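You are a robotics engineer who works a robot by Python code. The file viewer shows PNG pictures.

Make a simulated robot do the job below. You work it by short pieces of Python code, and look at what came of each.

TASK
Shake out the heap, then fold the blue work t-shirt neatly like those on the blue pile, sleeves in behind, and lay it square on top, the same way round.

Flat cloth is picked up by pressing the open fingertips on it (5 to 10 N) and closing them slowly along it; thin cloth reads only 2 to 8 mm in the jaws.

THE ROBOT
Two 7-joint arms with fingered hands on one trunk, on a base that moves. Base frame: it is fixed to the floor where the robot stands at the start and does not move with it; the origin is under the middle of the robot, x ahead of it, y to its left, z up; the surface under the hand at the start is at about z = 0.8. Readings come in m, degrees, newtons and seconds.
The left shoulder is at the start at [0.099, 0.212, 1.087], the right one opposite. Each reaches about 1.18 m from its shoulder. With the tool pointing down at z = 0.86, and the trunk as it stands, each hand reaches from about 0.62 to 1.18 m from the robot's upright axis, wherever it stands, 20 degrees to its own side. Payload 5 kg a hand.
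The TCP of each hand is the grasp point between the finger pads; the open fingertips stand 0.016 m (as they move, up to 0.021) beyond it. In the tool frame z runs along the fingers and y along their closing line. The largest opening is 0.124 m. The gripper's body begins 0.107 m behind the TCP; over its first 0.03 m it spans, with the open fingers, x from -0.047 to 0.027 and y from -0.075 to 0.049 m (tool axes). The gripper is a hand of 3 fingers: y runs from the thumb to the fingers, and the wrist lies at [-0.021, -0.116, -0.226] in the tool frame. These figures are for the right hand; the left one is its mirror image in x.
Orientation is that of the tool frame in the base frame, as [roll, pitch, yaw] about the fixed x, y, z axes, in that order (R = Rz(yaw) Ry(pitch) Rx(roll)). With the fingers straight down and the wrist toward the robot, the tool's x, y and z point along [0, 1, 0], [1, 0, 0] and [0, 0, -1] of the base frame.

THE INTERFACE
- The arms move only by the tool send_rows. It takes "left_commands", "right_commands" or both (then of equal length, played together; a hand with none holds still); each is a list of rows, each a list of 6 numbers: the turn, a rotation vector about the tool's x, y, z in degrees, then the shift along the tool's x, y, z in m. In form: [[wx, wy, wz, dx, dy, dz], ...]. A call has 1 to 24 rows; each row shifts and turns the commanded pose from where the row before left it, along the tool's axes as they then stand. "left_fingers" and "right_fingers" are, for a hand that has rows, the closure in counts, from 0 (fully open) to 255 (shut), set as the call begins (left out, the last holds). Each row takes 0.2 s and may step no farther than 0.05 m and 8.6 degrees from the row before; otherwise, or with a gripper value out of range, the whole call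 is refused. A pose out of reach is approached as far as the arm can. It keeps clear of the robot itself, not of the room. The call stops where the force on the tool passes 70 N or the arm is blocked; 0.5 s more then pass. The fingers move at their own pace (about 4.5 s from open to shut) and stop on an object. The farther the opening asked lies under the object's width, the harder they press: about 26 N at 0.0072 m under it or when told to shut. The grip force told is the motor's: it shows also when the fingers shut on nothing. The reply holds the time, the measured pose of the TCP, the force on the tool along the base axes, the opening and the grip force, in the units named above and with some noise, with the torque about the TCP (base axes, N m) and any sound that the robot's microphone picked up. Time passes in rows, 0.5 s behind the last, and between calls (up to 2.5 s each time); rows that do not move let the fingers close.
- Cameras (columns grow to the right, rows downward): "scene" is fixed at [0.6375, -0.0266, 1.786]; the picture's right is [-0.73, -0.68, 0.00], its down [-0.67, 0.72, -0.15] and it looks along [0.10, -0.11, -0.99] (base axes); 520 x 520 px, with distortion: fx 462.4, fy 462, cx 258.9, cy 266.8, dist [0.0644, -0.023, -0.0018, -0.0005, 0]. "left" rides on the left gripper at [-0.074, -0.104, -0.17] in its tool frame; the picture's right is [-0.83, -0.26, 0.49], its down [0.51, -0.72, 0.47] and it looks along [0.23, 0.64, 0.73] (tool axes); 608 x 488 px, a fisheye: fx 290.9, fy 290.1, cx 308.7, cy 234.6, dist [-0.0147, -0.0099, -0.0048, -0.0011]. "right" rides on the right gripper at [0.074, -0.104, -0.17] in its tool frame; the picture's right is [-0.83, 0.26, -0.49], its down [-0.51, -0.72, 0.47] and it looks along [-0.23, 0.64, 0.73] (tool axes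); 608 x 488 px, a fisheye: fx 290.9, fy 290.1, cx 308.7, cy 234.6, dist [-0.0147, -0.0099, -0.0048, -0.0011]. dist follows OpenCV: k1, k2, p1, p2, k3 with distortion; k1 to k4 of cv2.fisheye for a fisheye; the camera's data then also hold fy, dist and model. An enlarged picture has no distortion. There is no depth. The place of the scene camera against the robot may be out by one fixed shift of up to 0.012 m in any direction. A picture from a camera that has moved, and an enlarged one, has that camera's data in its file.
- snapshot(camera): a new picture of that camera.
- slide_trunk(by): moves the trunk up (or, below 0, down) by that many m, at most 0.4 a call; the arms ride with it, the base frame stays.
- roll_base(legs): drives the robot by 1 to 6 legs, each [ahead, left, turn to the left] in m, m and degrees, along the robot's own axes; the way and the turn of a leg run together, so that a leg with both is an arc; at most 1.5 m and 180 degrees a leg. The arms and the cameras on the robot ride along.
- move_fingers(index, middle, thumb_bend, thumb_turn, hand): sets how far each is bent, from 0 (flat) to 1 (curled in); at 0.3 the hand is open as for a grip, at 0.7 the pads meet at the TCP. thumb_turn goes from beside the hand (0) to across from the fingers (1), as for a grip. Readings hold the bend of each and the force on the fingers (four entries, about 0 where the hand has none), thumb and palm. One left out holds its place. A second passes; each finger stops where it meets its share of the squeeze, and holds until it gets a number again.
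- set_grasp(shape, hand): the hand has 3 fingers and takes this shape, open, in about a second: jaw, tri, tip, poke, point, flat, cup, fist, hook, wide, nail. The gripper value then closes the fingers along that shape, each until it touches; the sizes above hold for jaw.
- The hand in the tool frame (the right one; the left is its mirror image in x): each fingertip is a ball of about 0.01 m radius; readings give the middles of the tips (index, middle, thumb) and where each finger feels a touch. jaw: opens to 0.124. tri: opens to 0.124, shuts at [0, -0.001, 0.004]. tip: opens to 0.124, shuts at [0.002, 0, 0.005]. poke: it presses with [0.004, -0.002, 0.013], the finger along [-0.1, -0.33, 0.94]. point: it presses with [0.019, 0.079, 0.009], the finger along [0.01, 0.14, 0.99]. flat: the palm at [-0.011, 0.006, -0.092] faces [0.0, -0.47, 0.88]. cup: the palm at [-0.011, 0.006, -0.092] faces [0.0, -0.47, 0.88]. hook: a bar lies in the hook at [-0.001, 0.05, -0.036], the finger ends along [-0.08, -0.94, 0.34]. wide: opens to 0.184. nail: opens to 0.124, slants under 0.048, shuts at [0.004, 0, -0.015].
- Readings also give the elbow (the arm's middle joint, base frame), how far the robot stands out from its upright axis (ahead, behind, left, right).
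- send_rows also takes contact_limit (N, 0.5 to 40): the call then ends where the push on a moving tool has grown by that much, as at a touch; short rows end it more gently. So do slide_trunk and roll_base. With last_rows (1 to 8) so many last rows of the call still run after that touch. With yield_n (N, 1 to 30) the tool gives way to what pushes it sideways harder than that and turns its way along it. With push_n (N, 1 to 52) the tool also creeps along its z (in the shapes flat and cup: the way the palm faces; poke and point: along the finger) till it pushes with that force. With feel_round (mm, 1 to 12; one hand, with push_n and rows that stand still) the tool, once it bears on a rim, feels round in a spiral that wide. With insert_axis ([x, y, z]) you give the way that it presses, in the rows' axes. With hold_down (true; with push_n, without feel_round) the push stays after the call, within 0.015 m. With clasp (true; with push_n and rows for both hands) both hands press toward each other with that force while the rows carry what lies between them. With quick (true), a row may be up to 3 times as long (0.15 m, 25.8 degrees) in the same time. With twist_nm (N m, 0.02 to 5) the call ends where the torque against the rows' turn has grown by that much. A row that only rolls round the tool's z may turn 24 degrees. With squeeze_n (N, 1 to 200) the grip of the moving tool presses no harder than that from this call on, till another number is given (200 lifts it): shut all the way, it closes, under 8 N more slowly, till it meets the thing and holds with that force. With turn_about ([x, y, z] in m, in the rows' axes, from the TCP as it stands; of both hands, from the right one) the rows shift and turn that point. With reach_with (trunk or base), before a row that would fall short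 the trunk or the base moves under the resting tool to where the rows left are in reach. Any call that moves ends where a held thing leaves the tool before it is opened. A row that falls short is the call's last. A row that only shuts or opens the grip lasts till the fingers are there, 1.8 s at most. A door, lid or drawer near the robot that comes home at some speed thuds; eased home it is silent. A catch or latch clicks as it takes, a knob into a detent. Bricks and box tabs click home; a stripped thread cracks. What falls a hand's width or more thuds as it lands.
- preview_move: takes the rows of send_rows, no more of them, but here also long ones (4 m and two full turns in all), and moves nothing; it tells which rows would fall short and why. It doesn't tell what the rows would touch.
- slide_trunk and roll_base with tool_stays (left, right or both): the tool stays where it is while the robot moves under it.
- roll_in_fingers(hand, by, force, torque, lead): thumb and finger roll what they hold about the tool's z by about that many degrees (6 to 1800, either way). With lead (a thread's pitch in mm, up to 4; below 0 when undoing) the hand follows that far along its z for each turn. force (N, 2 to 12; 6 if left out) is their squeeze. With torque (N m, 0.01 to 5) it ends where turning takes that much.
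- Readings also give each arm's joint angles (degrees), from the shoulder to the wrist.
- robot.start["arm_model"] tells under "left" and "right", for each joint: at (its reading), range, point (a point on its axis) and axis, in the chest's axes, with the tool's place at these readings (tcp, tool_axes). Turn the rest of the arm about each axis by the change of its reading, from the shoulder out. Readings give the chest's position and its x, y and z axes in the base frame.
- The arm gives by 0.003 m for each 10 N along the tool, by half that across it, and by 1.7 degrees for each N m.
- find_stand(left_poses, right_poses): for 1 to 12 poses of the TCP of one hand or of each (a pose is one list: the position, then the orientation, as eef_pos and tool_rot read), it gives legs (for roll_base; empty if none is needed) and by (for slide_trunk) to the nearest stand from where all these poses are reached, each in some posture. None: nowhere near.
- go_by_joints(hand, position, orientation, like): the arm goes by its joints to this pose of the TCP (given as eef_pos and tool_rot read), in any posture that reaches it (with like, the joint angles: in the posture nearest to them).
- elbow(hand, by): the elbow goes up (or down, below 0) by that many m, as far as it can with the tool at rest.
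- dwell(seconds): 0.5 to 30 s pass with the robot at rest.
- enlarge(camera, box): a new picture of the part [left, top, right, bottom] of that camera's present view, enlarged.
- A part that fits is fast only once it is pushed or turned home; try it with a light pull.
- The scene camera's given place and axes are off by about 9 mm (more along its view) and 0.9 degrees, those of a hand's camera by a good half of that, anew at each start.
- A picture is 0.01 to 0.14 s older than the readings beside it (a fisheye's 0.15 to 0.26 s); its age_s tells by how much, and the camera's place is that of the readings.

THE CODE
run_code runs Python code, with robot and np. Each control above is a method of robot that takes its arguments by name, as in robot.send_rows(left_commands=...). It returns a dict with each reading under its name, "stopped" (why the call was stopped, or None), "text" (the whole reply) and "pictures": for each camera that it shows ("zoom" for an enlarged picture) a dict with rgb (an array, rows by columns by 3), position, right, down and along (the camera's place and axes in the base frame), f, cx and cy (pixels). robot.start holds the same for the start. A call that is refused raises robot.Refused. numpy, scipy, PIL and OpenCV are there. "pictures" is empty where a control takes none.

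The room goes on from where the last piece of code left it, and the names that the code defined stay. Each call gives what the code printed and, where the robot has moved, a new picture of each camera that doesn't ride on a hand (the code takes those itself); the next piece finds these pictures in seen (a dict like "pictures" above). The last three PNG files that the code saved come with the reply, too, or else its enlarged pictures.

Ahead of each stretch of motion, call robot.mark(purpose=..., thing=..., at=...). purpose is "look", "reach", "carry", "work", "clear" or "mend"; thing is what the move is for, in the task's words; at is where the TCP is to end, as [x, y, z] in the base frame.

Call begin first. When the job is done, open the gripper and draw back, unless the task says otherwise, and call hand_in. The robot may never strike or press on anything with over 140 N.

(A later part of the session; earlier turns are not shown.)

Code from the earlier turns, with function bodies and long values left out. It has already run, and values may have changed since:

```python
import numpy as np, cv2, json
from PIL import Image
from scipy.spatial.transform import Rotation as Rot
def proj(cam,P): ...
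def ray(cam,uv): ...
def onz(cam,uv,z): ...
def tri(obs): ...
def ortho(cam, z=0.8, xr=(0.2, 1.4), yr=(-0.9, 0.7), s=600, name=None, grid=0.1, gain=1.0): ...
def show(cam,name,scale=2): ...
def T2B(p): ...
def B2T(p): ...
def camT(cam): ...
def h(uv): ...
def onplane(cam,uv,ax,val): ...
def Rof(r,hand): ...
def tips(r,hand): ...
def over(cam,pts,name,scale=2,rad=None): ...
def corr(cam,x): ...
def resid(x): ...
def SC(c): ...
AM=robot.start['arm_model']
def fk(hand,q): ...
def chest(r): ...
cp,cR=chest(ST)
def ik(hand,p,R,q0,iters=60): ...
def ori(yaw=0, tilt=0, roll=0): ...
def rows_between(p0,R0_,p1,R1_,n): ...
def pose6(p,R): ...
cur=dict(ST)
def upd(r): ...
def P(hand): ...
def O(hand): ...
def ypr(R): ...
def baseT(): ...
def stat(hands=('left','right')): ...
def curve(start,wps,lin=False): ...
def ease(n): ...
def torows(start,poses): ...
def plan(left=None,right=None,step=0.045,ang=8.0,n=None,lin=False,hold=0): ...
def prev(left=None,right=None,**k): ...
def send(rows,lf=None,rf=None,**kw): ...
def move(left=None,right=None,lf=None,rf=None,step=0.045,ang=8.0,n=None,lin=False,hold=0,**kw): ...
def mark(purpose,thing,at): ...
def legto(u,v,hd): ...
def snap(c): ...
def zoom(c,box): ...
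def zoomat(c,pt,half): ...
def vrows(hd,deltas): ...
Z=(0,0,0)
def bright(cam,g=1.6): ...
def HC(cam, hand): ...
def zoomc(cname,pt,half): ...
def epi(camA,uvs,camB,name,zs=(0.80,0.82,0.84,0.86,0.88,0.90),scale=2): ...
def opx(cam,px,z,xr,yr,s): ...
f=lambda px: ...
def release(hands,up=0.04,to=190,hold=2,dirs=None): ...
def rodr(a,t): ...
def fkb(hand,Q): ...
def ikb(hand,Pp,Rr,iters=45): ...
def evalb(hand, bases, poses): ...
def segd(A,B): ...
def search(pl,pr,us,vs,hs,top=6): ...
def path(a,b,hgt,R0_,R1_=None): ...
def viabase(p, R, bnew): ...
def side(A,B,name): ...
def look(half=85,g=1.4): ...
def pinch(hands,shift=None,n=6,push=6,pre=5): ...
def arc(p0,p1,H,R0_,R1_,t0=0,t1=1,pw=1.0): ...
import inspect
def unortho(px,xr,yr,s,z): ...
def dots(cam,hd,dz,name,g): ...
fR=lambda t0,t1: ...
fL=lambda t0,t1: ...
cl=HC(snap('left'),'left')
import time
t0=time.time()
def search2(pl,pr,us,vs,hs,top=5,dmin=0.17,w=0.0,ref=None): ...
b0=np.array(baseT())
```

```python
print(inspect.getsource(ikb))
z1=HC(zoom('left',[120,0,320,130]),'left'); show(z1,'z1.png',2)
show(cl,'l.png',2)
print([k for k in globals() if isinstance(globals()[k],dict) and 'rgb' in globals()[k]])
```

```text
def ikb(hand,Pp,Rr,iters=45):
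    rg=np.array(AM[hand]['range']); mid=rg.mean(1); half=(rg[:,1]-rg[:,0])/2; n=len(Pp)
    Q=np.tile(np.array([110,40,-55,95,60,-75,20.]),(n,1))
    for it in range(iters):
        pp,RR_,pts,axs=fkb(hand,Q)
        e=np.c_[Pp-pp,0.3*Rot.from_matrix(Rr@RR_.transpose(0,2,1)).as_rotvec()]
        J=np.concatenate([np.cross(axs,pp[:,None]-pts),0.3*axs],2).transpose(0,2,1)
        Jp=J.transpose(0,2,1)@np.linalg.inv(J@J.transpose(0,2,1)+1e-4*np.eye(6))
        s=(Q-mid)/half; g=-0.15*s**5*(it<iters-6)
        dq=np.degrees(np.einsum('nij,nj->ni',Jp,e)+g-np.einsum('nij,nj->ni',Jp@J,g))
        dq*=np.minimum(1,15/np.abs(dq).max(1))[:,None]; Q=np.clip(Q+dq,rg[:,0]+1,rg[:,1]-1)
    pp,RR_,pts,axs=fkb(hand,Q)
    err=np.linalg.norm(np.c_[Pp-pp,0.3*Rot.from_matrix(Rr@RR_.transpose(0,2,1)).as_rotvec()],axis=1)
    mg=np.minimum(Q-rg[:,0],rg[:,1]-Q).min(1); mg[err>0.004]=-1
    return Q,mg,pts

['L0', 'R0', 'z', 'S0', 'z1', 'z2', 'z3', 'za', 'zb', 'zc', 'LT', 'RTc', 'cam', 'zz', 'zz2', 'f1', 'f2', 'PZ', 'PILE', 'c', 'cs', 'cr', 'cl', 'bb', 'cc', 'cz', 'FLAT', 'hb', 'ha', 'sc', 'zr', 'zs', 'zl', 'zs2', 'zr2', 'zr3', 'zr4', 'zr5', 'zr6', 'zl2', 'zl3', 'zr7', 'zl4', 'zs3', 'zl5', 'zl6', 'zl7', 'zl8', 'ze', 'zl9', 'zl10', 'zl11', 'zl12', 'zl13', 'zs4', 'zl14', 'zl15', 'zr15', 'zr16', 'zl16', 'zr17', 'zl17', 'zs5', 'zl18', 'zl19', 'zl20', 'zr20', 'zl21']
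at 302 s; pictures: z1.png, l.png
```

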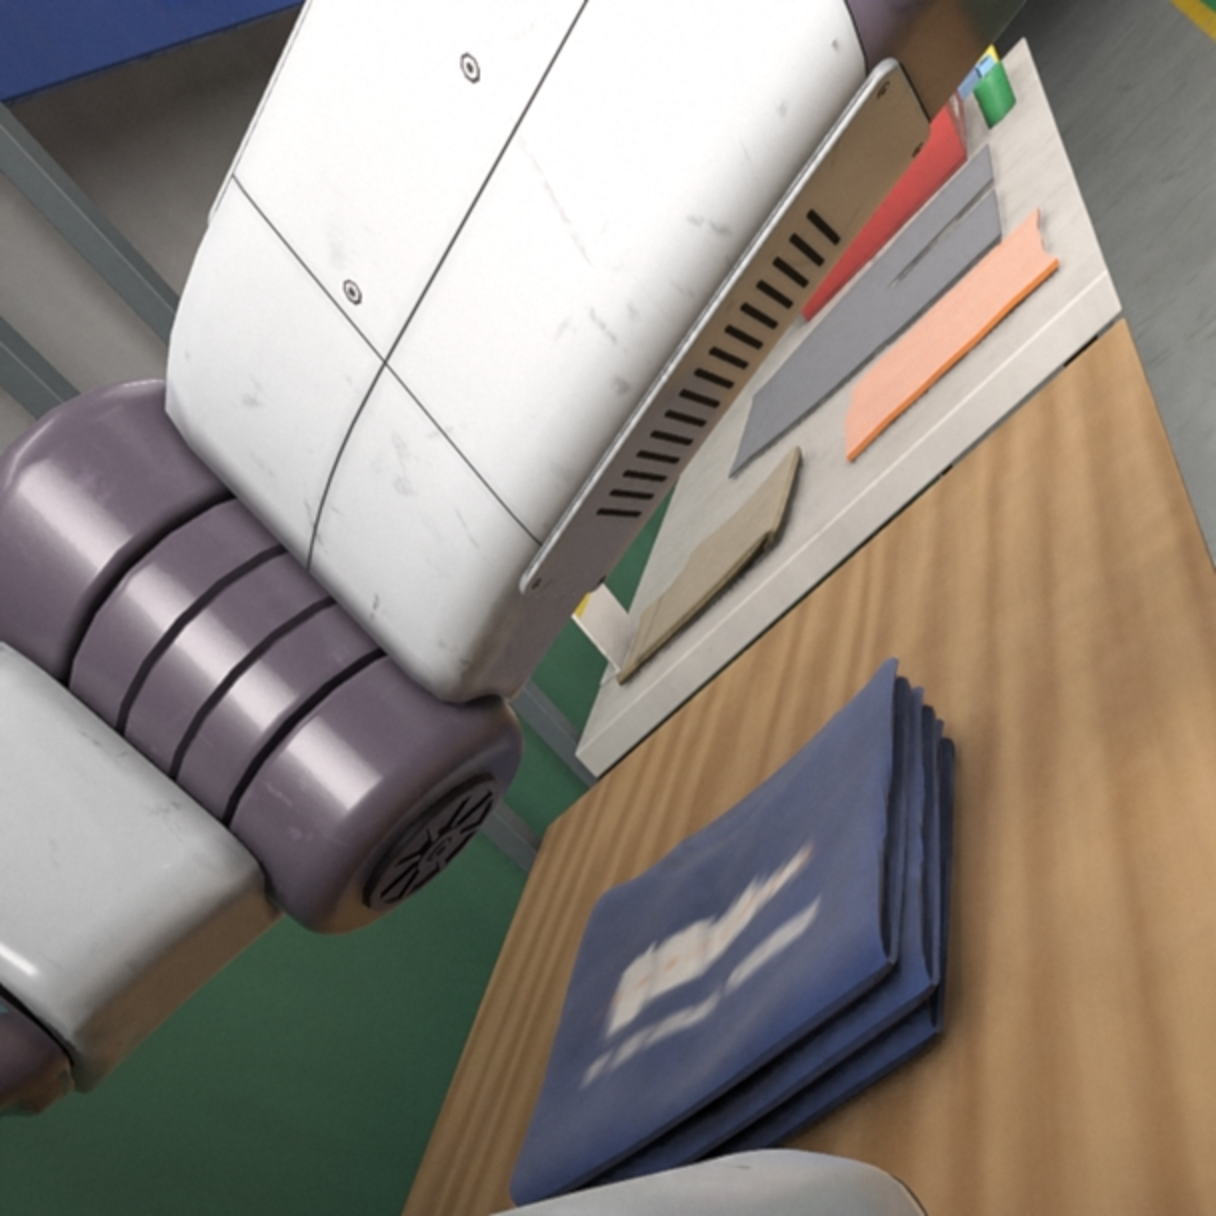

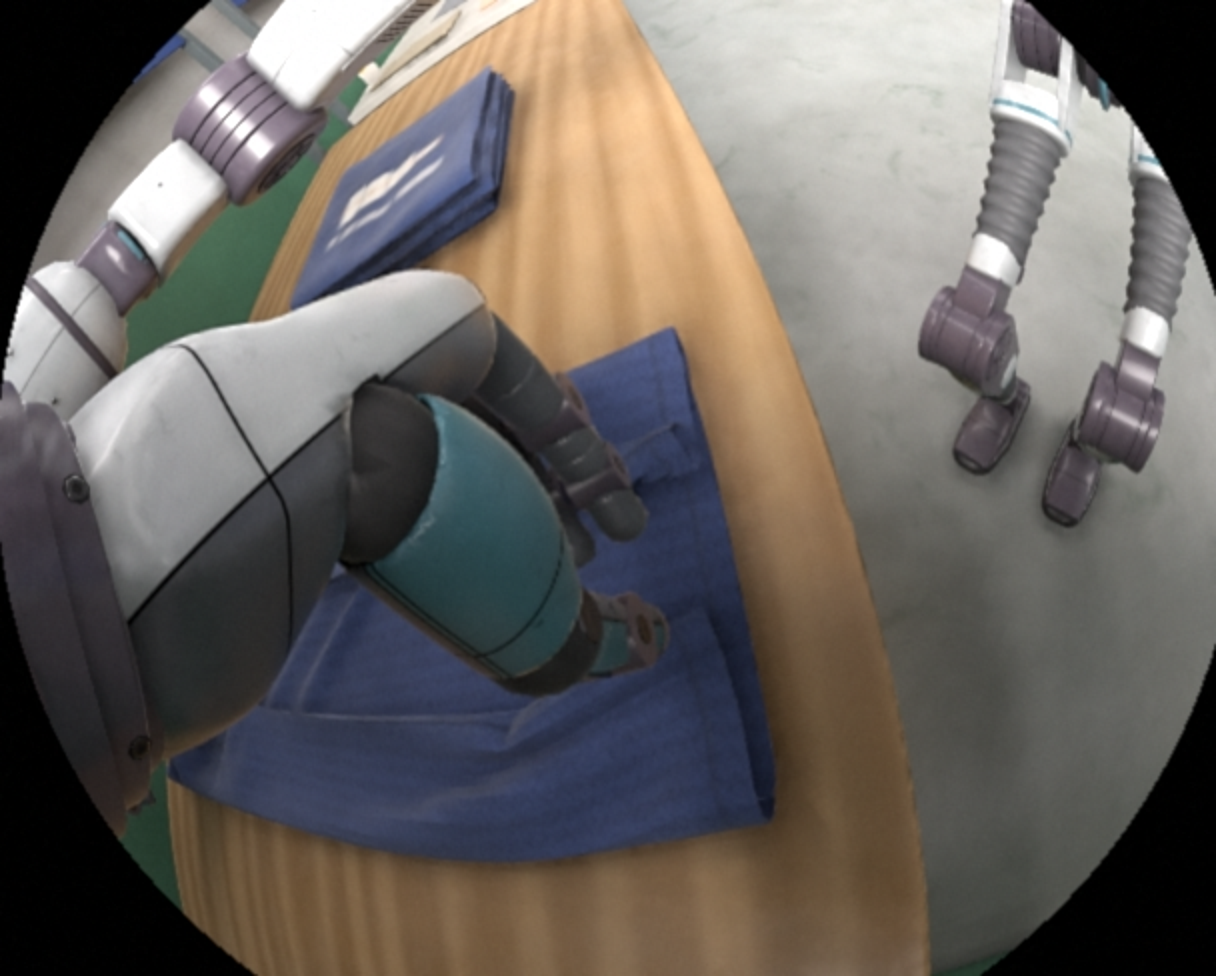

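```python
def ikz(hand,Pp,Rr,zax,z0,zt,iters=70):
    # IK with a null-space wish: elbow (joint 3 point) height zt
    rg=np.array(AM[hand]['range']); mid=rg.mean(1); half=(rg[:,1]-rg[:,0])/2; n=len(Pp)
    Q=np.tile(np.array([110,40,-55,95,60,-75,20.]),(n,1))
    for it in range(iters):
        pp,RR_,pts,axs=fkb(hand,Q)
        e=np.c_[Pp-pp,0.3*Rot.from_matrix(Rr@RR_.transpose(0,2,1)).as_rotvec()]
        J=np.concatenate([np.cross(axs,pp[:,None]-pts),0.3*axs],2).transpose(0,2,1)
        Jp=J.transpose(0,2,1)@np.linalg.inv(J@J.transpose(0,2,1)+1e-4*np.eye(6))
        s=(Q-mid)/half; g=-0.15*s**5
        ez=pts[:,3]@zax+z0; Je=np.cross(axs,pts[:,3:4]-pts)@zax; Je[:,3:]=0
        g=(g+6*Je*np.maximum(zt-ez,0)[:,None])*(it<iters-8)
        dq=np.degrees(np.einsum('nij,nj->ni',Jp,e)+g-np.einsum('nij,nj->ni',Jp@J,g))
        dq*=np.minimum(1,15/np.abs(dq).max(1))[:,None]; Q=np.clip(Q+dq,rg[:,0]+1,rg[:,1]-1)
    pp,RR_,pts,axs=fkb(hand,Q)
    err=np.linalg.norm(np.c_[Pp-pp,0.3*Rot.from_matrix(Rr@RR_.transpose(0,2,1)).as_rotvec()],axis=1)
    mg=np.minimum(Q-rg[:,0],rg[:,1]-Q).min(1); mg[err>0.004]=-1
    return Q,mg,pts
ikb0=ikb
print(np.array(AM['left']['range']).tolist())
b0=np.array(baseT())
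for yl in (-60,-45,-30,-15):
    m,pt,q=evalb('left',b0[None],[((0.575,0.402,0.88),ori(yl,0))]); print('L',yl,m.round(0),pt[0,0,3].round(2),q.round(0).tolist())
for yr in (55,40,25,10):
    m,pt,q=evalb('right',b0[None],[((0.575,0.19,0.88),ori(yr,0))]); print('R',yr,m.round(0),pt[0,0,3].round(2),q.round(0).tolist())
ikb=lambda hand,Pp,Rr: ikz(hand,Pp,Rr,cR[2],cp[2],1.0)
for yl,yr,tl in [(75,90,40),(65,85,40),(65,85,25),(55,80,40)]:
    pl=[((0.70,-0.06,1.2),ori(yl,15)),((0.70,-0.27,1.08),ori(yl,tl*0.8)),((0.70,-0.36,0.89),ori(yl,tl)),((0.70,-0.43,0.89),ori(yl,0))]
    pr=[((0.922,-0.06,1.2),ori(yr,15)),((0.922,-0.27,1.08),ori(yr,tl*0.8)),((0.922,-0.36,0.89),ori(yr,tl)),((0.922,-0.43,0.89),ori(yr,0))]
    print('C',yl,yr,tl); search2(pl,pr,[0.14,0.2,0.26],np.arange(-1.1,-0.59,0.1),[50,60,70,80],w=12,ref=np.array([0.2,0.1,15]),top=4)
ikb=ikb0
```

```text
[[-66.0, 170.0], [-23.0, 147.0], [-147.0, 147.0], [2.0, 144.0], [-164.0, 164.0], [-115.0, 115.0], [-172.0, 172.0]]
L -60 [[32.]] [0.15 0.68 0.97] [[[107.0, 39.0, -64.0, 112.0, 100.0, -76.0, -31.0]]]
L -45 [[27.]] [0.13 0.69 0.97] [[[106.0, 41.0, -63.0, 117.0, 91.0, -73.0, -14.0]]]
L -30 [[22.]] [0.12 0.69 0.97] [[[106.0, 42.0, -64.0, 122.0, 80.0, -71.0, 5.0]]]
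L -15 [[18.]] [0.12 0.69 0.98] [[[107.0, 43.0, -66.0, 126.0, 70.0, -73.0, 24.0]]]
R 55 [[-1.]] [ 0.73 -0.31  1.03] [[[103.0, 70.0, -61.0, 143.0, 59.0, -85.0, 66.0]]]
R 40 [[-1.]] [ 0.75 -0.27  1.05] [[[113.0, 66.0, -72.0, 143.0, 56.0, -95.0, 85.0]]]
R 25 [[-1.]] [ 0.77 -0.22  1.09] [[[126.0, 60.0, -86.0, 143.0, 58.0, -104.0, 106.0]]]
R 10 [[-1.]] [ 0.78 -0.17  1.14] [[[137.0, 53.0, -97.0, 143.0, 65.0, -108.0, 126.0]]]
C 75 90 40
[ 0.2 -0.6 50. ] score 1 L [ 7.  1.  1. 10.] R [37. 30.  5. 25.] armdist 0.21 wall -0.00 elbz 0.68
[ 0.26 -1.   70.  ] score 7 L [23. 17.  9. 22.] R [ 7. 50. 36. 40.] armdist 0.22 wall -0.37 elbz 0.99
[ 0.2 -0.9 80. ] score 5 L [ 6. 13.  5.  7.] R [37. 42. 33. 35.] armdist 0.22 wall -0.34 elbz 0.99
[ 0.14 -0.7  50.  ] score 1 L [12.  3.  1. 15.] R [38. 45. 38. 39.] armdist 0.22 wall -0.09 elbz 0.97
C 65 85 40
[ 0.26 -1.   70.  ] score 20 L [25. 25. 20. 25.] R [21. 47. 34. 39.] armdist 0.22 wall -0.36 elbz 0.99
[ 0.14 -0.9  70.  ] score 13 L [14. 20. 13. 15.] R [29. 51. 41. 45.] armdist 0.22 wall -0.30 elbz 0.99
[ 0.26 -0.9  80.  ] score 12 L [18. 21. 12. 16.] R [37. 32. 22. 26.] armdist 0.22 wall -0.30 elbz 0.99
[ 0.2 -0.9 70. ] score 10 L [23. 18. 10. 21.] R [39. 43. 32. 36.] armdist 0.22 wall -0.28 elbz 0.99
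C 65 85 25
[ 0.26 -1.   70.  ] score 21 L [25. 26. 21. 25.] R [21. 50. 37. 39.] armdist 0.22 wall -0.36 elbz 1.00
[ 0.26 -0.9  80.  ] score 16 L [18. 23. 16. 16.] R [37. 37. 24. 26.] armdist 0.22 wall -0.31 elbz 1.03
[ 0.14 -0.9  70.  ] score 14 L [14. 21. 16. 15.] R [29. 52. 43. 45.] armdist 0.22 wall -0.31 elbz 1.03
[ 0.2 -0.9 70. ] score 14 L [23. 22. 14. 21.] R [39. 48. 34. 36.] armdist 0.22 wall -0.29 elbz 1.04
C 55 80 40
[ 0.26 -1.   70.  ] score 27 L [27. 34. 28. 29.] R [27. 45. 31. 38.] armdist 0.22 wall -0.36 elbz 0.99
[ 0.2 -0.9 70. ] score 21 L [25. 26. 21. 23.] R [40. 40. 29. 35.] armdist 0.22 wall -0.27 elbz 0.99
[ 0.26 -0.9  70.  ] score 19 L [33. 25. 19. 26.] R [39. 33. 22. 27.] armdist 0.22 wall -0.26 elbz 0.99
[ 0.26 -0.9  80.  ] score 19 L [19. 27. 24. 19.] R [37. 30. 20. 24.] armdist 0.22 wall -0.29 elbz 0.99
at 302 s; pictures: none, as the robot has not moved
```

```python
pl=[((0.95,0.41,1.07),ori(-8,-10)),((1.135,0.41,0.85),ori(-8,-22)),((1.15,0.415,0.82),ori(-18,0)),((0.9,0.415,1.2),ori(-18,20))]
pr=[((0.95,0.195,1.07),ori(8,-10)),((1.135,0.195,0.85),ori(8,-22)),((1.15,0.19,0.825),ori(0,0)),((0.9,0.19,1.2),ori(0,20))]
print('B'); search2(pl,pr,np.arange(0.1,0.23,0.03),np.arange(0.0,0.21,0.04),[-10,-5,0,5],w=20,ref=np.array([0.1,0.05,5]),top=8)
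pl=[((0.573,0.402,0.816),ori(-8,0)),((0.62,0.405,0.97),ori(-8,-5)),((0.72,0.41,1.06),ori(-8,-10))]
pr=[((0.573,0.192,0.822),ori(8,0)),((0.62,0.195,0.97),ori(8,-5)),((0.72,0.195,1.06),ori(8,-10))]
print('A'); search2(pl,pr,np.arange(-0.12,0.05,0.04),np.arange(0.0,0.16,0.04),[0,5,10],w=30,ref=np.array([0.1,0.05,10]),top=8)
for b in [b0,np.array([0.01,0.04,22]),np.array([-0.08,0.08,3])]:
    m,pt,q=evalb('right',b[None],[((0.78,0.22,0.91),ori(38,0))]); m2,pt2,q2=evalb('left',b[None],[((0.573,0.402,0.89),ori(-28,0))]); print(b,m.round(0),pt[0,0,3].round(2),m2.round(0),pt2[0,0,3].round(2))
```

```text
B
[0.13 0.16 0.  ] score 18 L [23. 31. 50. 34.] R [23. 20. 34. 18.] armdist 0.21 wall 0.76 elbz 0.97
[0.13 0.2  0.  ] score 19 L [23. 31. 50. 33.] R [23. 25. 38. 19.] armdist 0.21 wall 0.78 elbz 0.97
[ 0.16  0.2  -5.  ] score 19 L [21. 30. 49. 27.] R [24. 22. 33. 19.] armdist 0.21 wall 0.79 elbz 0.96
[0.13 0.08 5.  ] score 16 L [24. 22. 51. 38.] R [22. 19. 33. 16.] armdist 0.21 wall 0.71 elbz 0.98
[0.13 0.12 5.  ] score 16 L [24. 26. 50. 37.] R [22. 26. 38. 16.] armdist 0.21 wall 0.73 elbz 0.98
[0.13 0.16 5.  ] score 17 L [24. 28. 48. 36.] R [22. 31. 40. 17.] armdist 0.21 wall 0.76 elbz 0.98
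[0.16 0.08 0.  ] score 16 L [23. 31. 50. 34.] R [23. 17. 29. 16.] armdist 0.21 wall 0.72 elbz 0.97
[0.13 0.2  5.  ] score 17 L [24. 29. 46. 35.] R [22. 30. 40. 17.] armdist 0.21 wall 0.78 elbz 0.98
A
[-0.12  0.    0.  ] score 24 L [26. 33. 25.] R [25. 25. 24.] armdist 0.21 wall 0.68 elbz 1.02
[-0.12  0.04  5.  ] score 23 L [26. 32. 25.] R [24. 24. 23.] armdist 0.21 wall 0.70 elbz 0.98
[-0.08  0.    5.  ] score 22 L [22. 33. 25.] R [22. 23. 22.] armdist 0.21 wall 0.68 elbz 1.01
[-0.08  0.04 10.  ] score 21 L [22. 32. 26.] R [21. 22. 21.] armdist 0.21 wall 0.71 elbz 0.97
[-0.12  0.    5.  ] score 23 L [28. 33. 25.] R [23. 24. 23.] armdist 0.21 wall 0.67 elbz 0.99
[-0.12  0.08  5.  ] score 23 L [24. 32. 25.] R [24. 24. 23.] armdist 0.21 wall 0.73 elbz 0.98
[-0.12  0.04  0.  ] score 23 L [23. 32. 24.] R [25. 25. 24.] armdist 0.21 wall 0.71 elbz 1.01
[-0.12  0.04 10.  ] score 22 L [28. 33. 26.] R [23. 23. 22.] armdist 0.21 wall 0.70 elbz 0.97
[9.84425452e-02 5.01151582e-03 4.02000000e+01] [[14.]] [ 0.74 -0.3   1.04] [[22.]] [0.12 0.69 0.98]
[1.0e-02 4.0e-02 2.2e+01] [[33.]] [ 0.62 -0.29  1.02] [[21.]] [0.14 0.73 0.99]
[-0.08  0.08  3.  ] [[41.]] [ 0.49 -0.24  1.01] [[21.]] [0.15 0.75 1.02]
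at 302 s; pictures: none, as the robot has not moved
```

```python
mark('reach','hem of the t-shirt',[0.573,0.30,0.86])
move(left=[([0.573,0.402,0.895],ori(-28,0))],right=[([0.92,0.33,0.925],ori(52,0)),([0.78,0.22,0.915],ori(38,0))],lf=194,rf=194)
stat(['left','right'])
r=upd(robot.roll_base(legs=[legto(-0.07,0.05,5)],tool_stays='both')); print(r['stopped']); stat(['left','right'])
sc=snap('scene'); ortho(bright(sc,1.5),0.81,(0.45,1.3),(-0.2,0.6),1100,'os.png',0.05)
```

```text
["left joints allow a turn about the tool's z of: [190.0, -150.0]", "right joints allow a turn about the tool's z of: [110.0, -230.0]"]
left P [0.5726 0.402  0.8947] ypr [-27.9   0.3   0. ] F [-0.1 -0.3  0. ] gap 0.0267 grip 0.0 ff [0.0, 0.1, 0.0, 0.0, 0.0, 0.0] q [98.8, 38.9, -53.4, 122.8, 77.0, -79.3, 6.2] elb [0.13 0.67 0.93]
right P [0.7796 0.22   0.9143] ypr [37.8  0.4 -0.1] F [0.2 0.1 0.2] gap 0.0304 grip 0.0 ff [0.1, 0.0, 0.0, 0.1, 0.1, 0.1] q [114.4, 70.0, -69.4, 130.7, 60.2, -82.1, 62.1] elb [ 0.74 -0.3   1.06]
base [9.80e-02 5.00e-03 4.02e+01] t 304.1 stopped None chest [0.1737, -0.0045, 1.1004]
None
left P [0.5723 0.4024 0.8949] ypr [-27.9   0.2   0. ] F [-0.4 -0.4  0.2] gap 0.0267 grip 0.1 ff [0.1, 0.1, 0.0, 0.0, 0.0, 0.0] q [88.1, 70.2, -41.4, 121.7, 77.9, -70.3, 12.8] elb [0.13 0.72 0.99]
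right P [0.7795 0.2219 0.9147] ypr [37.8 -0.   0.1] F [-0.1  0.1  0.4] gap 0.0304 grip 0.0 ff [0.0, 0.0, 0.1, 0.1, 0.0, 0.0] q [120.0, 22.1, -75.0, 87.9, 64.2, -70.8, 33.1] elb [ 0.52 -0.26  1.05]
base [-0.065  0.047  5.   ] t 309.5 stopped None chest [0.0342, 0.047, 1.0991]
at 309 s; pictures: scene, os.png
```

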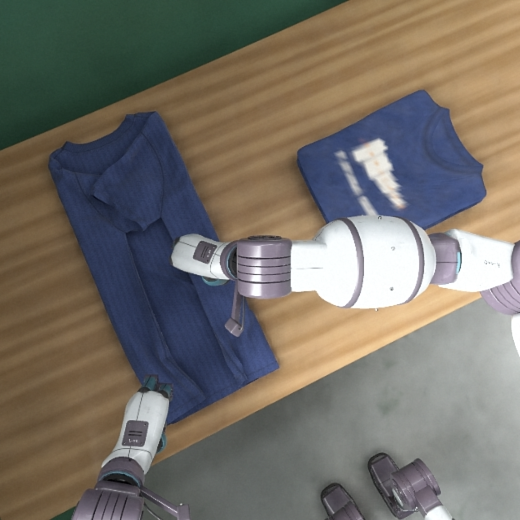

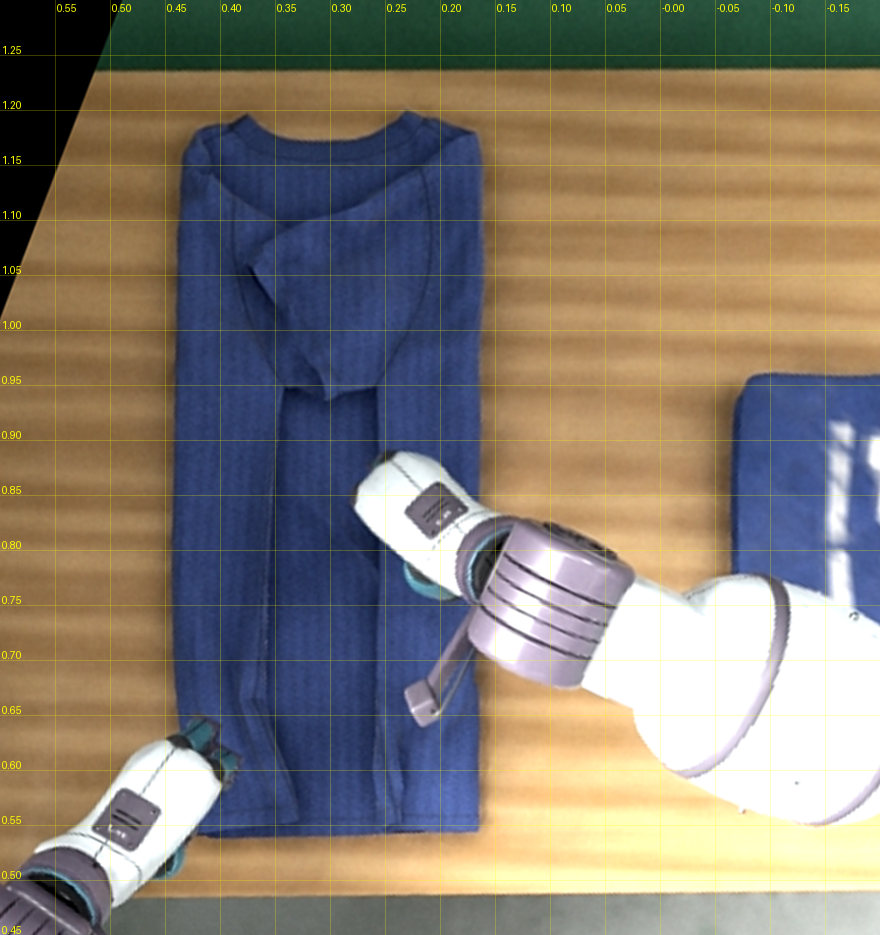

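```python
STRIP=zoomc('scene',[0.87,0.30,0.81],175)
RL=ori(-7,0); RR=ori(7,0)
move(left=[([0.573,0.402,0.858],RL)],right=[([0.66,0.20,0.895],ori(20,0)),([0.573,0.192,0.862],RR)])
stat(['left','right'])
zl22=zoomc('left',[0.57,0.40,0.805],80); zr22=zoomc('right',[0.57,0.195,0.805],80)
A=ortho(bright(zl22,1.5),0.806,(0.50,0.66),(0.30,0.47),3600,None,0.02); B=ortho(bright(zr22,1.7),0.806,(0.50,0.66),(0.13,0.30),3600,None,0.02); side(A,B,'o.png')
side(Image.fromarray(bright(zl22,1.4)['rgb']),Image.fromarray(bright(zr22,1.7)['rgb']),'hands.png')
print([B2T(t).round(3) for t in tips(cur,'left')],[B2T(t).round(3) for t in tips(cur,'right')])
ortho(bright(STRIP,1.9),0.812,(0.5,1.25),(0.1,0.5),1500,'os.png',0.05)
```

```text
["left joints allow a turn about the tool's z of: [210.0, -120.0]", "right joints allow a turn about the tool's z of: [120.0, -250.0]"]
left P [0.5736 0.4028 0.8577] ypr [-6.9  0.1 -0.2] F [ 0.   0.  -0.5] gap 0.0267 grip 0.1 ff [0.0, 0.0, 0.0, 0.0, 0.0, 0.0] q [85.2, 69.3, -43.5, 126.5, 60.5, -74.4, 39.1] elb [0.13 0.72 0.98]
right P [0.5733 0.1921 0.8614] ypr [ 6.9 -0.1  0.2] F [-0.1  0.2  0.2] gap 0.0304 grip 0.0 ff [0.0, 0.1, 0.1, 0.0, 0.0, 0.1] q [116.2, 24.5, -80.0, 121.4, 47.8, -99.9, 87.5] elb [ 0.51 -0.28  1.02]
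base [-0.065  0.047  5.   ] t 311.4 stopped None chest [0.035, 0.047, 1.0988]
[array([0.596, 0.393, 0.852]), array([0.6  , 0.416, 0.852]), array([0.549, 0.405, 0.853])] [array([0.596, 0.203, 0.856]), array([0.6  , 0.18 , 0.857]), array([0.548, 0.189, 0.859])]
at 311 s; pictures: scene, o.png, hands.png, os.png
```

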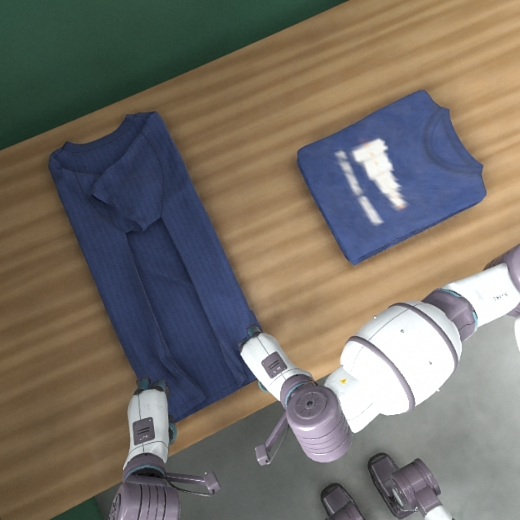

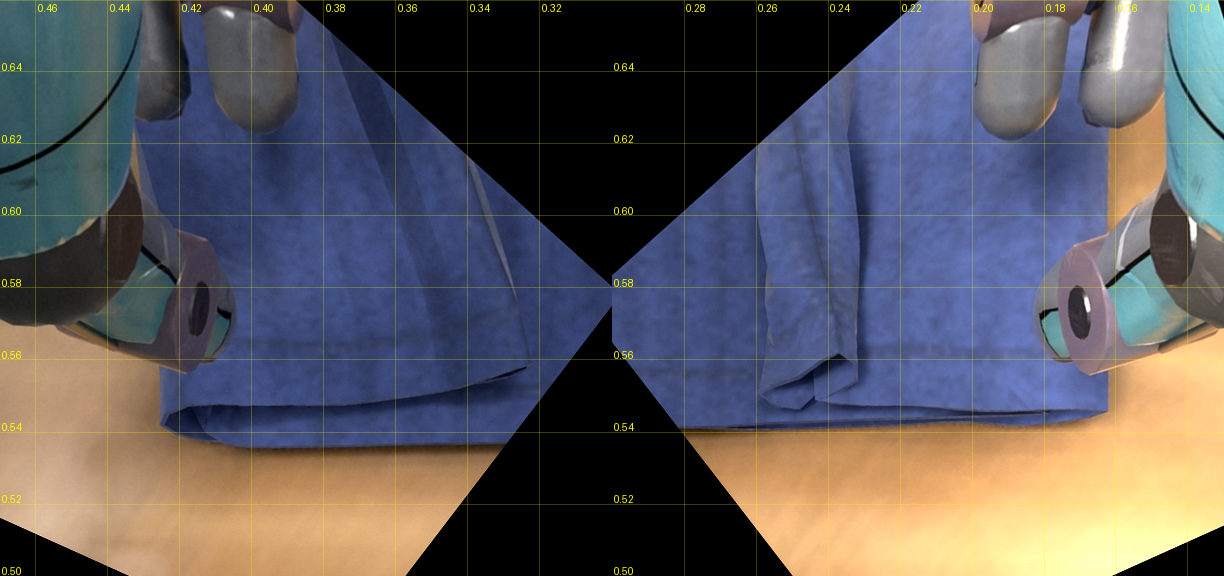

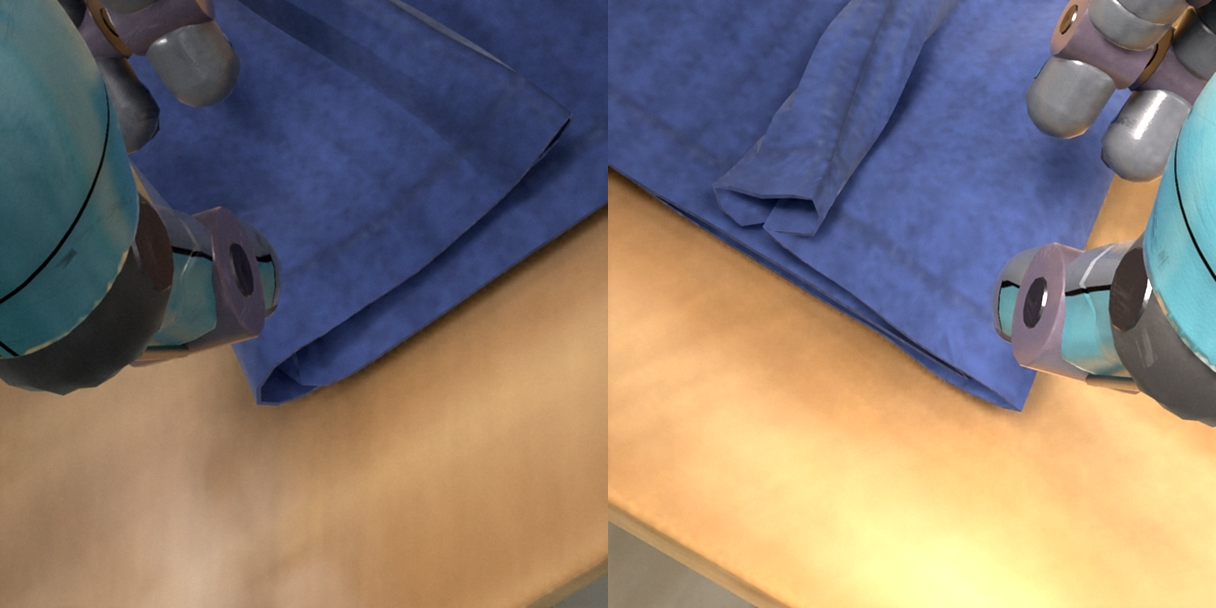

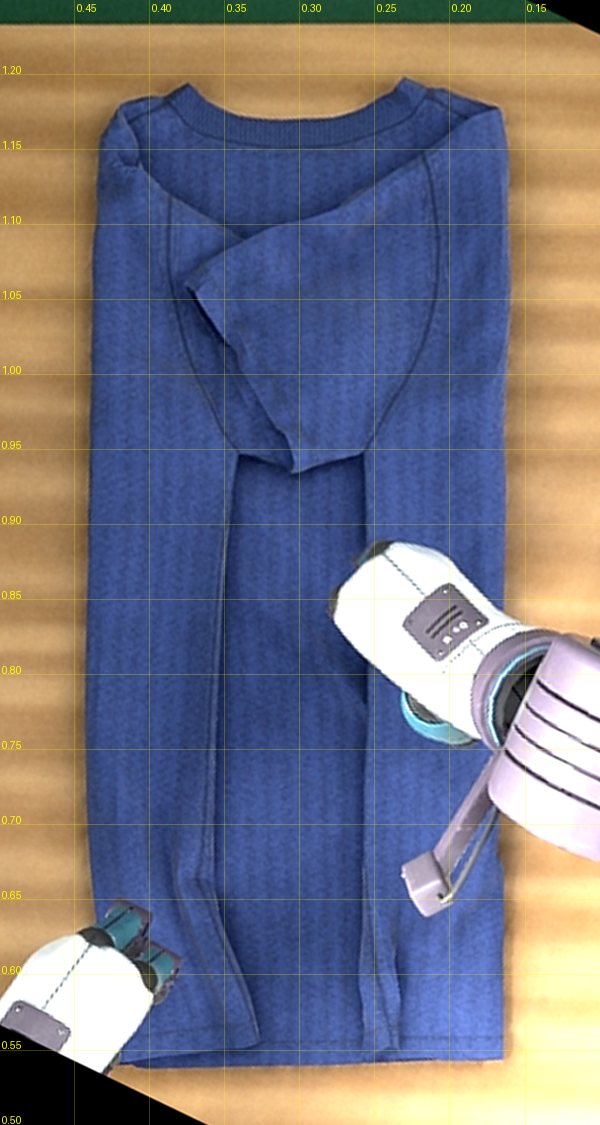

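```python
move(left=[([0.566,0.397,0.819],RL)],right=[([0.571,0.197,0.828],RR)],step=0.016)
send({'left':[[0.]*6]*4,'right':[[0.]*6]*4},push_n=6); stat(['left','right'])
send({hd:vrows(hd,[[0.003,0,0]]*4+[Z,Z]) for hd in ('left','right')},lf=255,rf=255,push_n=6); stat(['left','right'])
mark('work','bottom half of the t-shirt',[1.10,0.30,0.85])
pl0=P('left').copy(); pr0=P('right').copy()
move(left=[([0.585,0.398,0.86],ori(-7,-1)),([0.61,0.399,0.925],ori(-7,-3))],right=[([0.588,0.197,0.865],ori(7,-1)),([0.612,0.197,0.93],ori(7,-3))],step=0.03)
stat(['left','right'])
zl23=zoomc('left',P('left')+[0,-0.02,-0.02],100); zr23=zoomc('right',P('right')+[0,0.02,-0.02],100)
side(Image.fromarray(bright(zl23,1.6)['rgb']),Image.fromarray(bright(zr23,1.9)['rgb']),'hands.png')
pl=[((0.945,0.40,1.04),ori(-7,-10)),((1.11,0.405,0.85),ori(-7,-25)),((1.15,0.415,0.82),ori(-18,0)),((0.9,0.415,1.2),ori(-18,20))]
pr=[((0.945,0.197,1.04),ori(7,-10)),((1.11,0.197,0.85),ori(7,-25)),((1.15,0.19,0.825),ori(0,0)),((0.9,0.19,1.2),ori(0,20))]
search2(pl,pr,[0.13,0.15,0.17,0.19],[0.047,0.07],[5],top=8)
```

```text
["left joints allow a turn about the tool's z of: [210.0, -120.0]", "right joints allow a turn about the tool's z of: [80.0, -250.0]"]
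["left joints allow a turn about the tool's z of: [210.0, -120.0]", "right joints allow a turn about the tool's z of: [80.0, -250.0]"]
left P [0.5658 0.3969 0.8173] ypr [-6.9  0.1  0.4] F [0.2 0.3 5.7] gap 0.0277 grip 0.1 ff [0.0, 0.0, 0.0, 0.0, 0.0, 0.1] q [81.1, 69.4, -44.9, 127.6, 55.7, -71.7, 40.8] elb [0.13 0.72 0.97]
right P [0.5705 0.1973 0.8241] ypr [ 6.9  0.3 -0.1] F [ 0.5 -0.1  3.3] gap 0.0304 grip 0.1 ff [0.0, 0.1, 0.0, 0.1, 0.1, 0.0] q [113.4, 24.0, -82.4, 121.1, 43.5, -98.8, 88.3] elb [ 0.51 -0.27  0.99]
base [-0.065  0.047  5.   ] t 313.6 stopped None chest [0.0344, 0.0472, 1.099]
["left joints allow a turn about the tool's z of: [210.0, -120.0]", "right joints allow a turn about the tool's z of: [80.0, -250.0]"]
left P [0.5777 0.3966 0.8175] ypr [-6.9  0.1  0.4] F [-0.1 -0.7  7.8] gap 0.0 grip 25.5 ff [0.0, 0.0, 0.0, 0.1, 0.0, 0.0] q [81.8, 67.9, -45.0, 126.0, 55.7, -72.3, 39.9] elb [0.14 0.72 0.96]
right P [0.5836 0.1971 0.825 ] ypr [6.8 0.4 0. ] F [1.3 0.4 5.9] gap 0.0 grip 22.6 ff [0.0, 0.0, 0.0, 0.1, 0.0, 0.0] q [113.4, 24.2, -82.0, 119.6, 43.5, -97.8, 86.9] elb [ 0.51 -0.28  0.99]
base [-0.065  0.048  5.   ] t 315.4 stopped None chest [0.0343, 0.0471, 1.099]
["left joints allow a turn about the tool's z of: [200.0, -140.0]", "right joints allow a turn about the tool's z of: [130.0, -240.0]"]
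left P [0.6106 0.4    0.9216] ypr [-7.3 -3.  -0.1] F [-0.3 -0.7 -0.4] gap 0.0 grip 25.9 ff [0.0, 0.1, 0.1, 0.0, 0.0, 0.0] q [94.2, 61.7, -42.2, 119.2, 65.9, -85.8, 34.4] elb [0.2  0.7  0.98]
right P [0.6127 0.1976 0.9267] ypr [ 7.3 -3.4 -0.2] F [ 0.3  0.1 -0.4] gap 0.0 grip 25.9 ff [0.1, 0.0, 0.1, 0.0, 0.1, 0.0] q [120.0, 22.9, -74.3, 113.5, 55.8, -100.9, 80.0] elb [ 0.52 -0.26  1.05]
base [-0.065  0.047  5.   ] t 317.1 stopped None chest [0.0353, 0.0472, 1.0991]
[0.13 0.07 5.  ] score 16 L [26. 30. 51. 38.] R [23. 21. 32. 16.] armdist 0.20 wall 0.70 elbz 0.98
[0.13 0.05 5.  ] score 16 L [26. 28. 49. 39.] R [23. 16. 30. 16.] armdist 0.20 wall 0.68 elbz 0.98
[0.15 0.07 5.  ] score 15 L [26. 29. 51. 38.] R [23. 26. 34. 15.] armdist 0.20 wall 0.71 elbz 0.97
[0.15 0.05 5.  ] score 15 L [26. 29. 51. 39.] R [23. 23. 32. 15.] armdist 0.20 wall 0.69 elbz 0.98
[0.17 0.07 5.  ] score 14 L [25. 28. 50. 35.] R [22. 27. 36. 14.] armdist 0.20 wall 0.71 elbz 0.97
[0.17 0.05 5.  ] score 14 L [25. 28. 50. 36.] R [22. 26. 34. 14.] armdist 0.20 wall 0.70 elbz 0.97
[0.19 0.07 5.  ] score 13 L [25. 28. 50. 33.] R [22. 27. 35. 13.] armdist 0.20 wall 0.72 elbz 0.97
[0.19 0.05 5.  ] score 13 L [25. 28. 50. 34.] R [22. 27. 35. 13.] armdist 0.20 wall 0.70 elbz 0.97
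at 318 s; pictures: scene, hands.png
```

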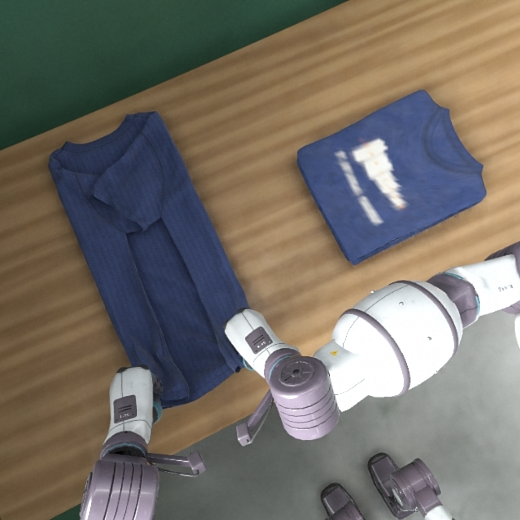

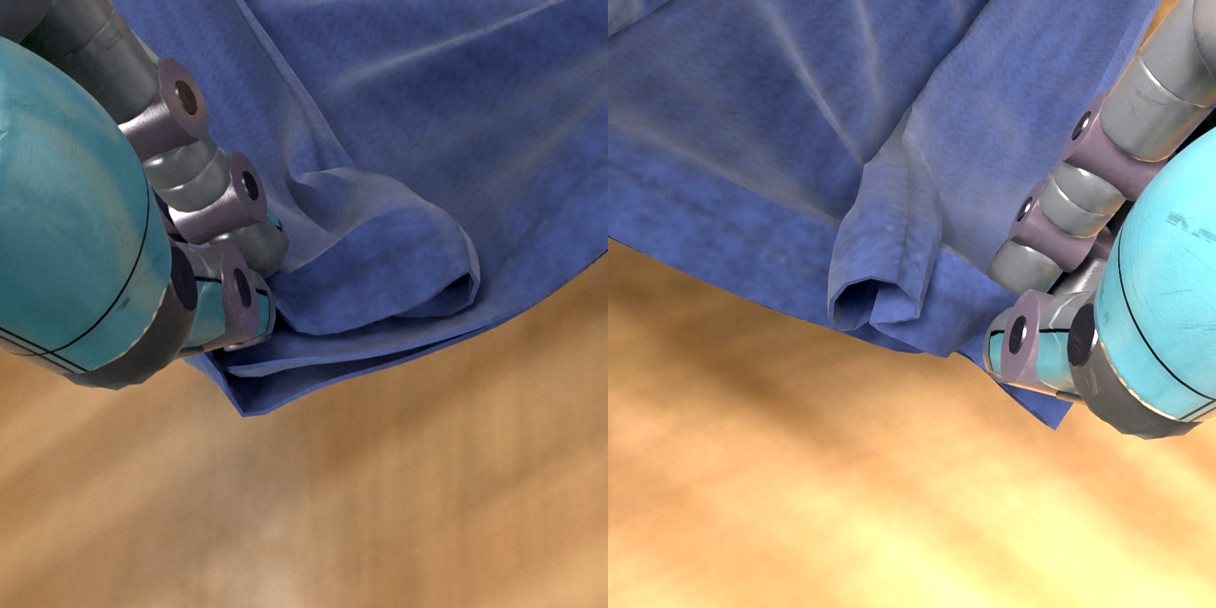

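```python
move(left=[([0.66,0.401,0.992],ori(-7,-6)),([0.73,0.402,1.038],ori(-7,-10))],right=[([0.66,0.197,0.997],ori(7,-6)),([0.73,0.197,1.043],ori(7,-10))])
b=baseT(); r=upd(robot.roll_base(legs=[legto(b[0]+0.215,b[1],5)])); print(r['stopped']); stat(['left','right'])
sc=snap('scene'); A=ortho(bright(sc,1.5),0.81,(0.45,1.3),(0.0,0.6),900,None,0.05)
cl=HC(snap('left'),'left'); cr=HC(snap('right'),'right')
side(Image.fromarray(bright(cl,1.4)['rgb']),Image.fromarray(bright(cr,1.7)['rgb']),'hands.png'); A.save('os.png')
```

```text
["left joints allow a turn about the tool's z of: [100.0, -130.0]", "right joints allow a turn about the tool's z of: [100.0, -140.0]"]
None
left P [0.9446 0.4034 1.0382] ypr [ -7.  -10.1  -0. ] F [ 0.1  0.1 -0.1] gap 0.0 grip 26.1 ff [0.1, 0.1, 0.1, 0.1, 0.0, 0.1] q [113.4, 44.3, -46.1, 91.6, 67.4, -100.5, 23.4] elb [0.55 0.62 1.03]
right P [0.9438 0.1981 1.0437] ypr [ 7.  -9.8 -0. ] F [-0.3  0.1  0. ] gap 0.0 grip 26.8 ff [0.1, 0.0, 0.0, 0.0, 0.0, 0.0] q [128.0, 17.5, -68.4, 88.0, 65.4, -100.8, 61.8] elb [ 0.74 -0.22  1.12]
base [0.149 0.051 5.2  ] t 321.5 stopped None chest [0.2358, -0.0287, 1.1002]
at 323 s; pictures: scene, hands.png, os.png
```

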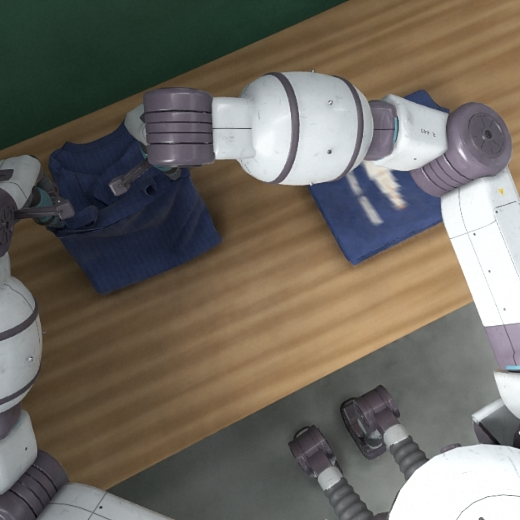

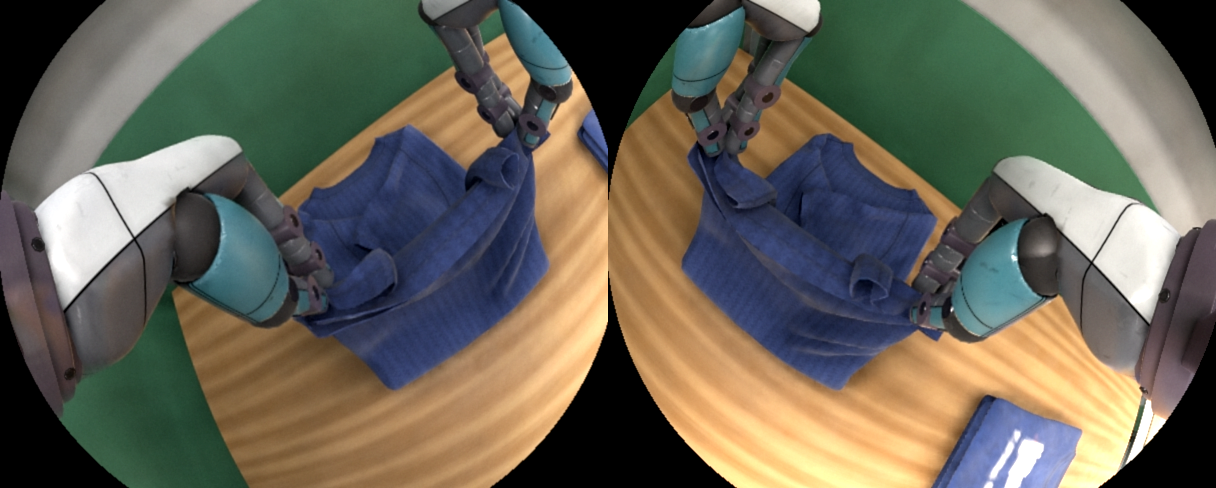

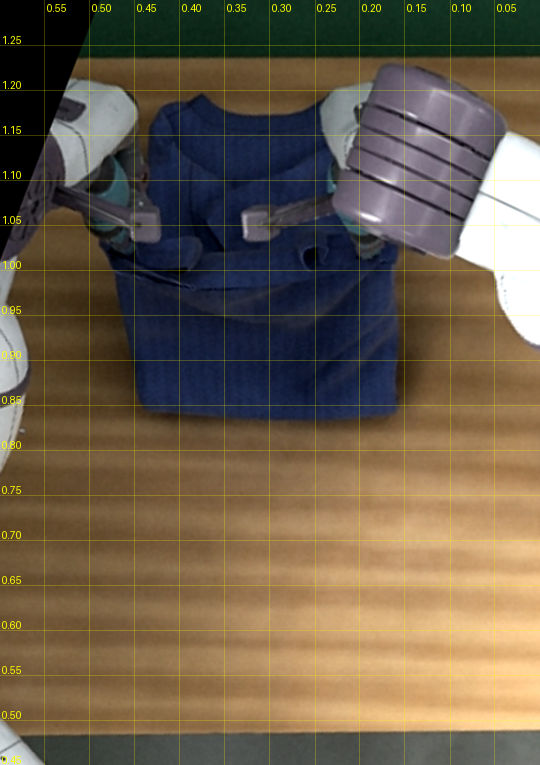

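```python
wl=[([1.02,0.406,0.995],ori(-7,-17)),([1.078,0.408,0.925],ori(-7,-23)),([1.102,0.409,0.868],ori(-7,-26))]
wr=[([1.02,0.196,1.000],ori(7,-17)),([1.078,0.195,0.930],ori(7,-23)),([1.102,0.194,0.873],ori(7,-26))]
prev(left=wl,right=wr)
move(left=wl,right=wr,step=0.04); stat(['left','right'])
zs6=zoomc('scene',[1.02,0.30,0.82],110)
ortho(bright(zs6,1.9),0.82,(0.8,1.25),(0.1,0.5),2000,'os.png',0.02)
cl=HC(snap('left'),'left'); cr=HC(snap('right'),'right')
side(Image.fromarray(bright(cl,1.5)['rgb']),Image.fromarray(bright(cr,1.8)['rgb']),'hands.png')
side(ortho(bright(cl,1.6),0.82,(0.8,1.25),(0.1,0.5),1500,None,0.05),ortho(bright(cr,1.8),0.82,(0.8,1.25),(0.1,0.5),1500,None,0.05),'o.png')
```

```text
7 rows; every row is in reach
left fingertips at the last pose, as now bent (base frame): [[1.171, -0.023, 0.861], [1.184, 0.0, 0.862], [1.166, -0.008, 0.868]]
right fingertips at the last pose, as now bent (base frame): [[1.103, -0.21, 0.865], [1.099, -0.23, 0.865], [1.085, -0.212, 0.875]]
["left joints allow a turn about the tool's z of: [20.0, -60.0]", "right joints allow a turn about the tool's z of: [30.0, -40.0]"]
left P [1.1028 0.4089 0.8668] ypr [ -6.9 -26.1  -0. ] F [ 0.5  0.2 -0.2] gap 0.0 grip 25.5 ff [0.0, 0.0, 0.1, 0.0, 0.1, 0.0] q [117.4, 21.7, -56.4, 40.7, 60.9, -91.8, 1.1] elb [0.67 0.46 1.04]
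right P [1.1027 0.1938 0.8723] ypr [  7.1 -26.1   0.2] F [-0.3  0.2  0.1] gap 0.0 grip 26.6 ff [0.0, 0.1, 0.1, 0.0, 0.0, 0.1] q [122.4, 0.8, -70.4, 37.1, 66.4, -89.3, 32.1] elb [ 0.74 -0.08  1.07]
base [0.149 0.051 5.2  ] t 324.6 stopped None chest [0.2365, -0.0289, 1.1006]
at 325 s; pictures: scene, os.png, hands.png, o.png
```

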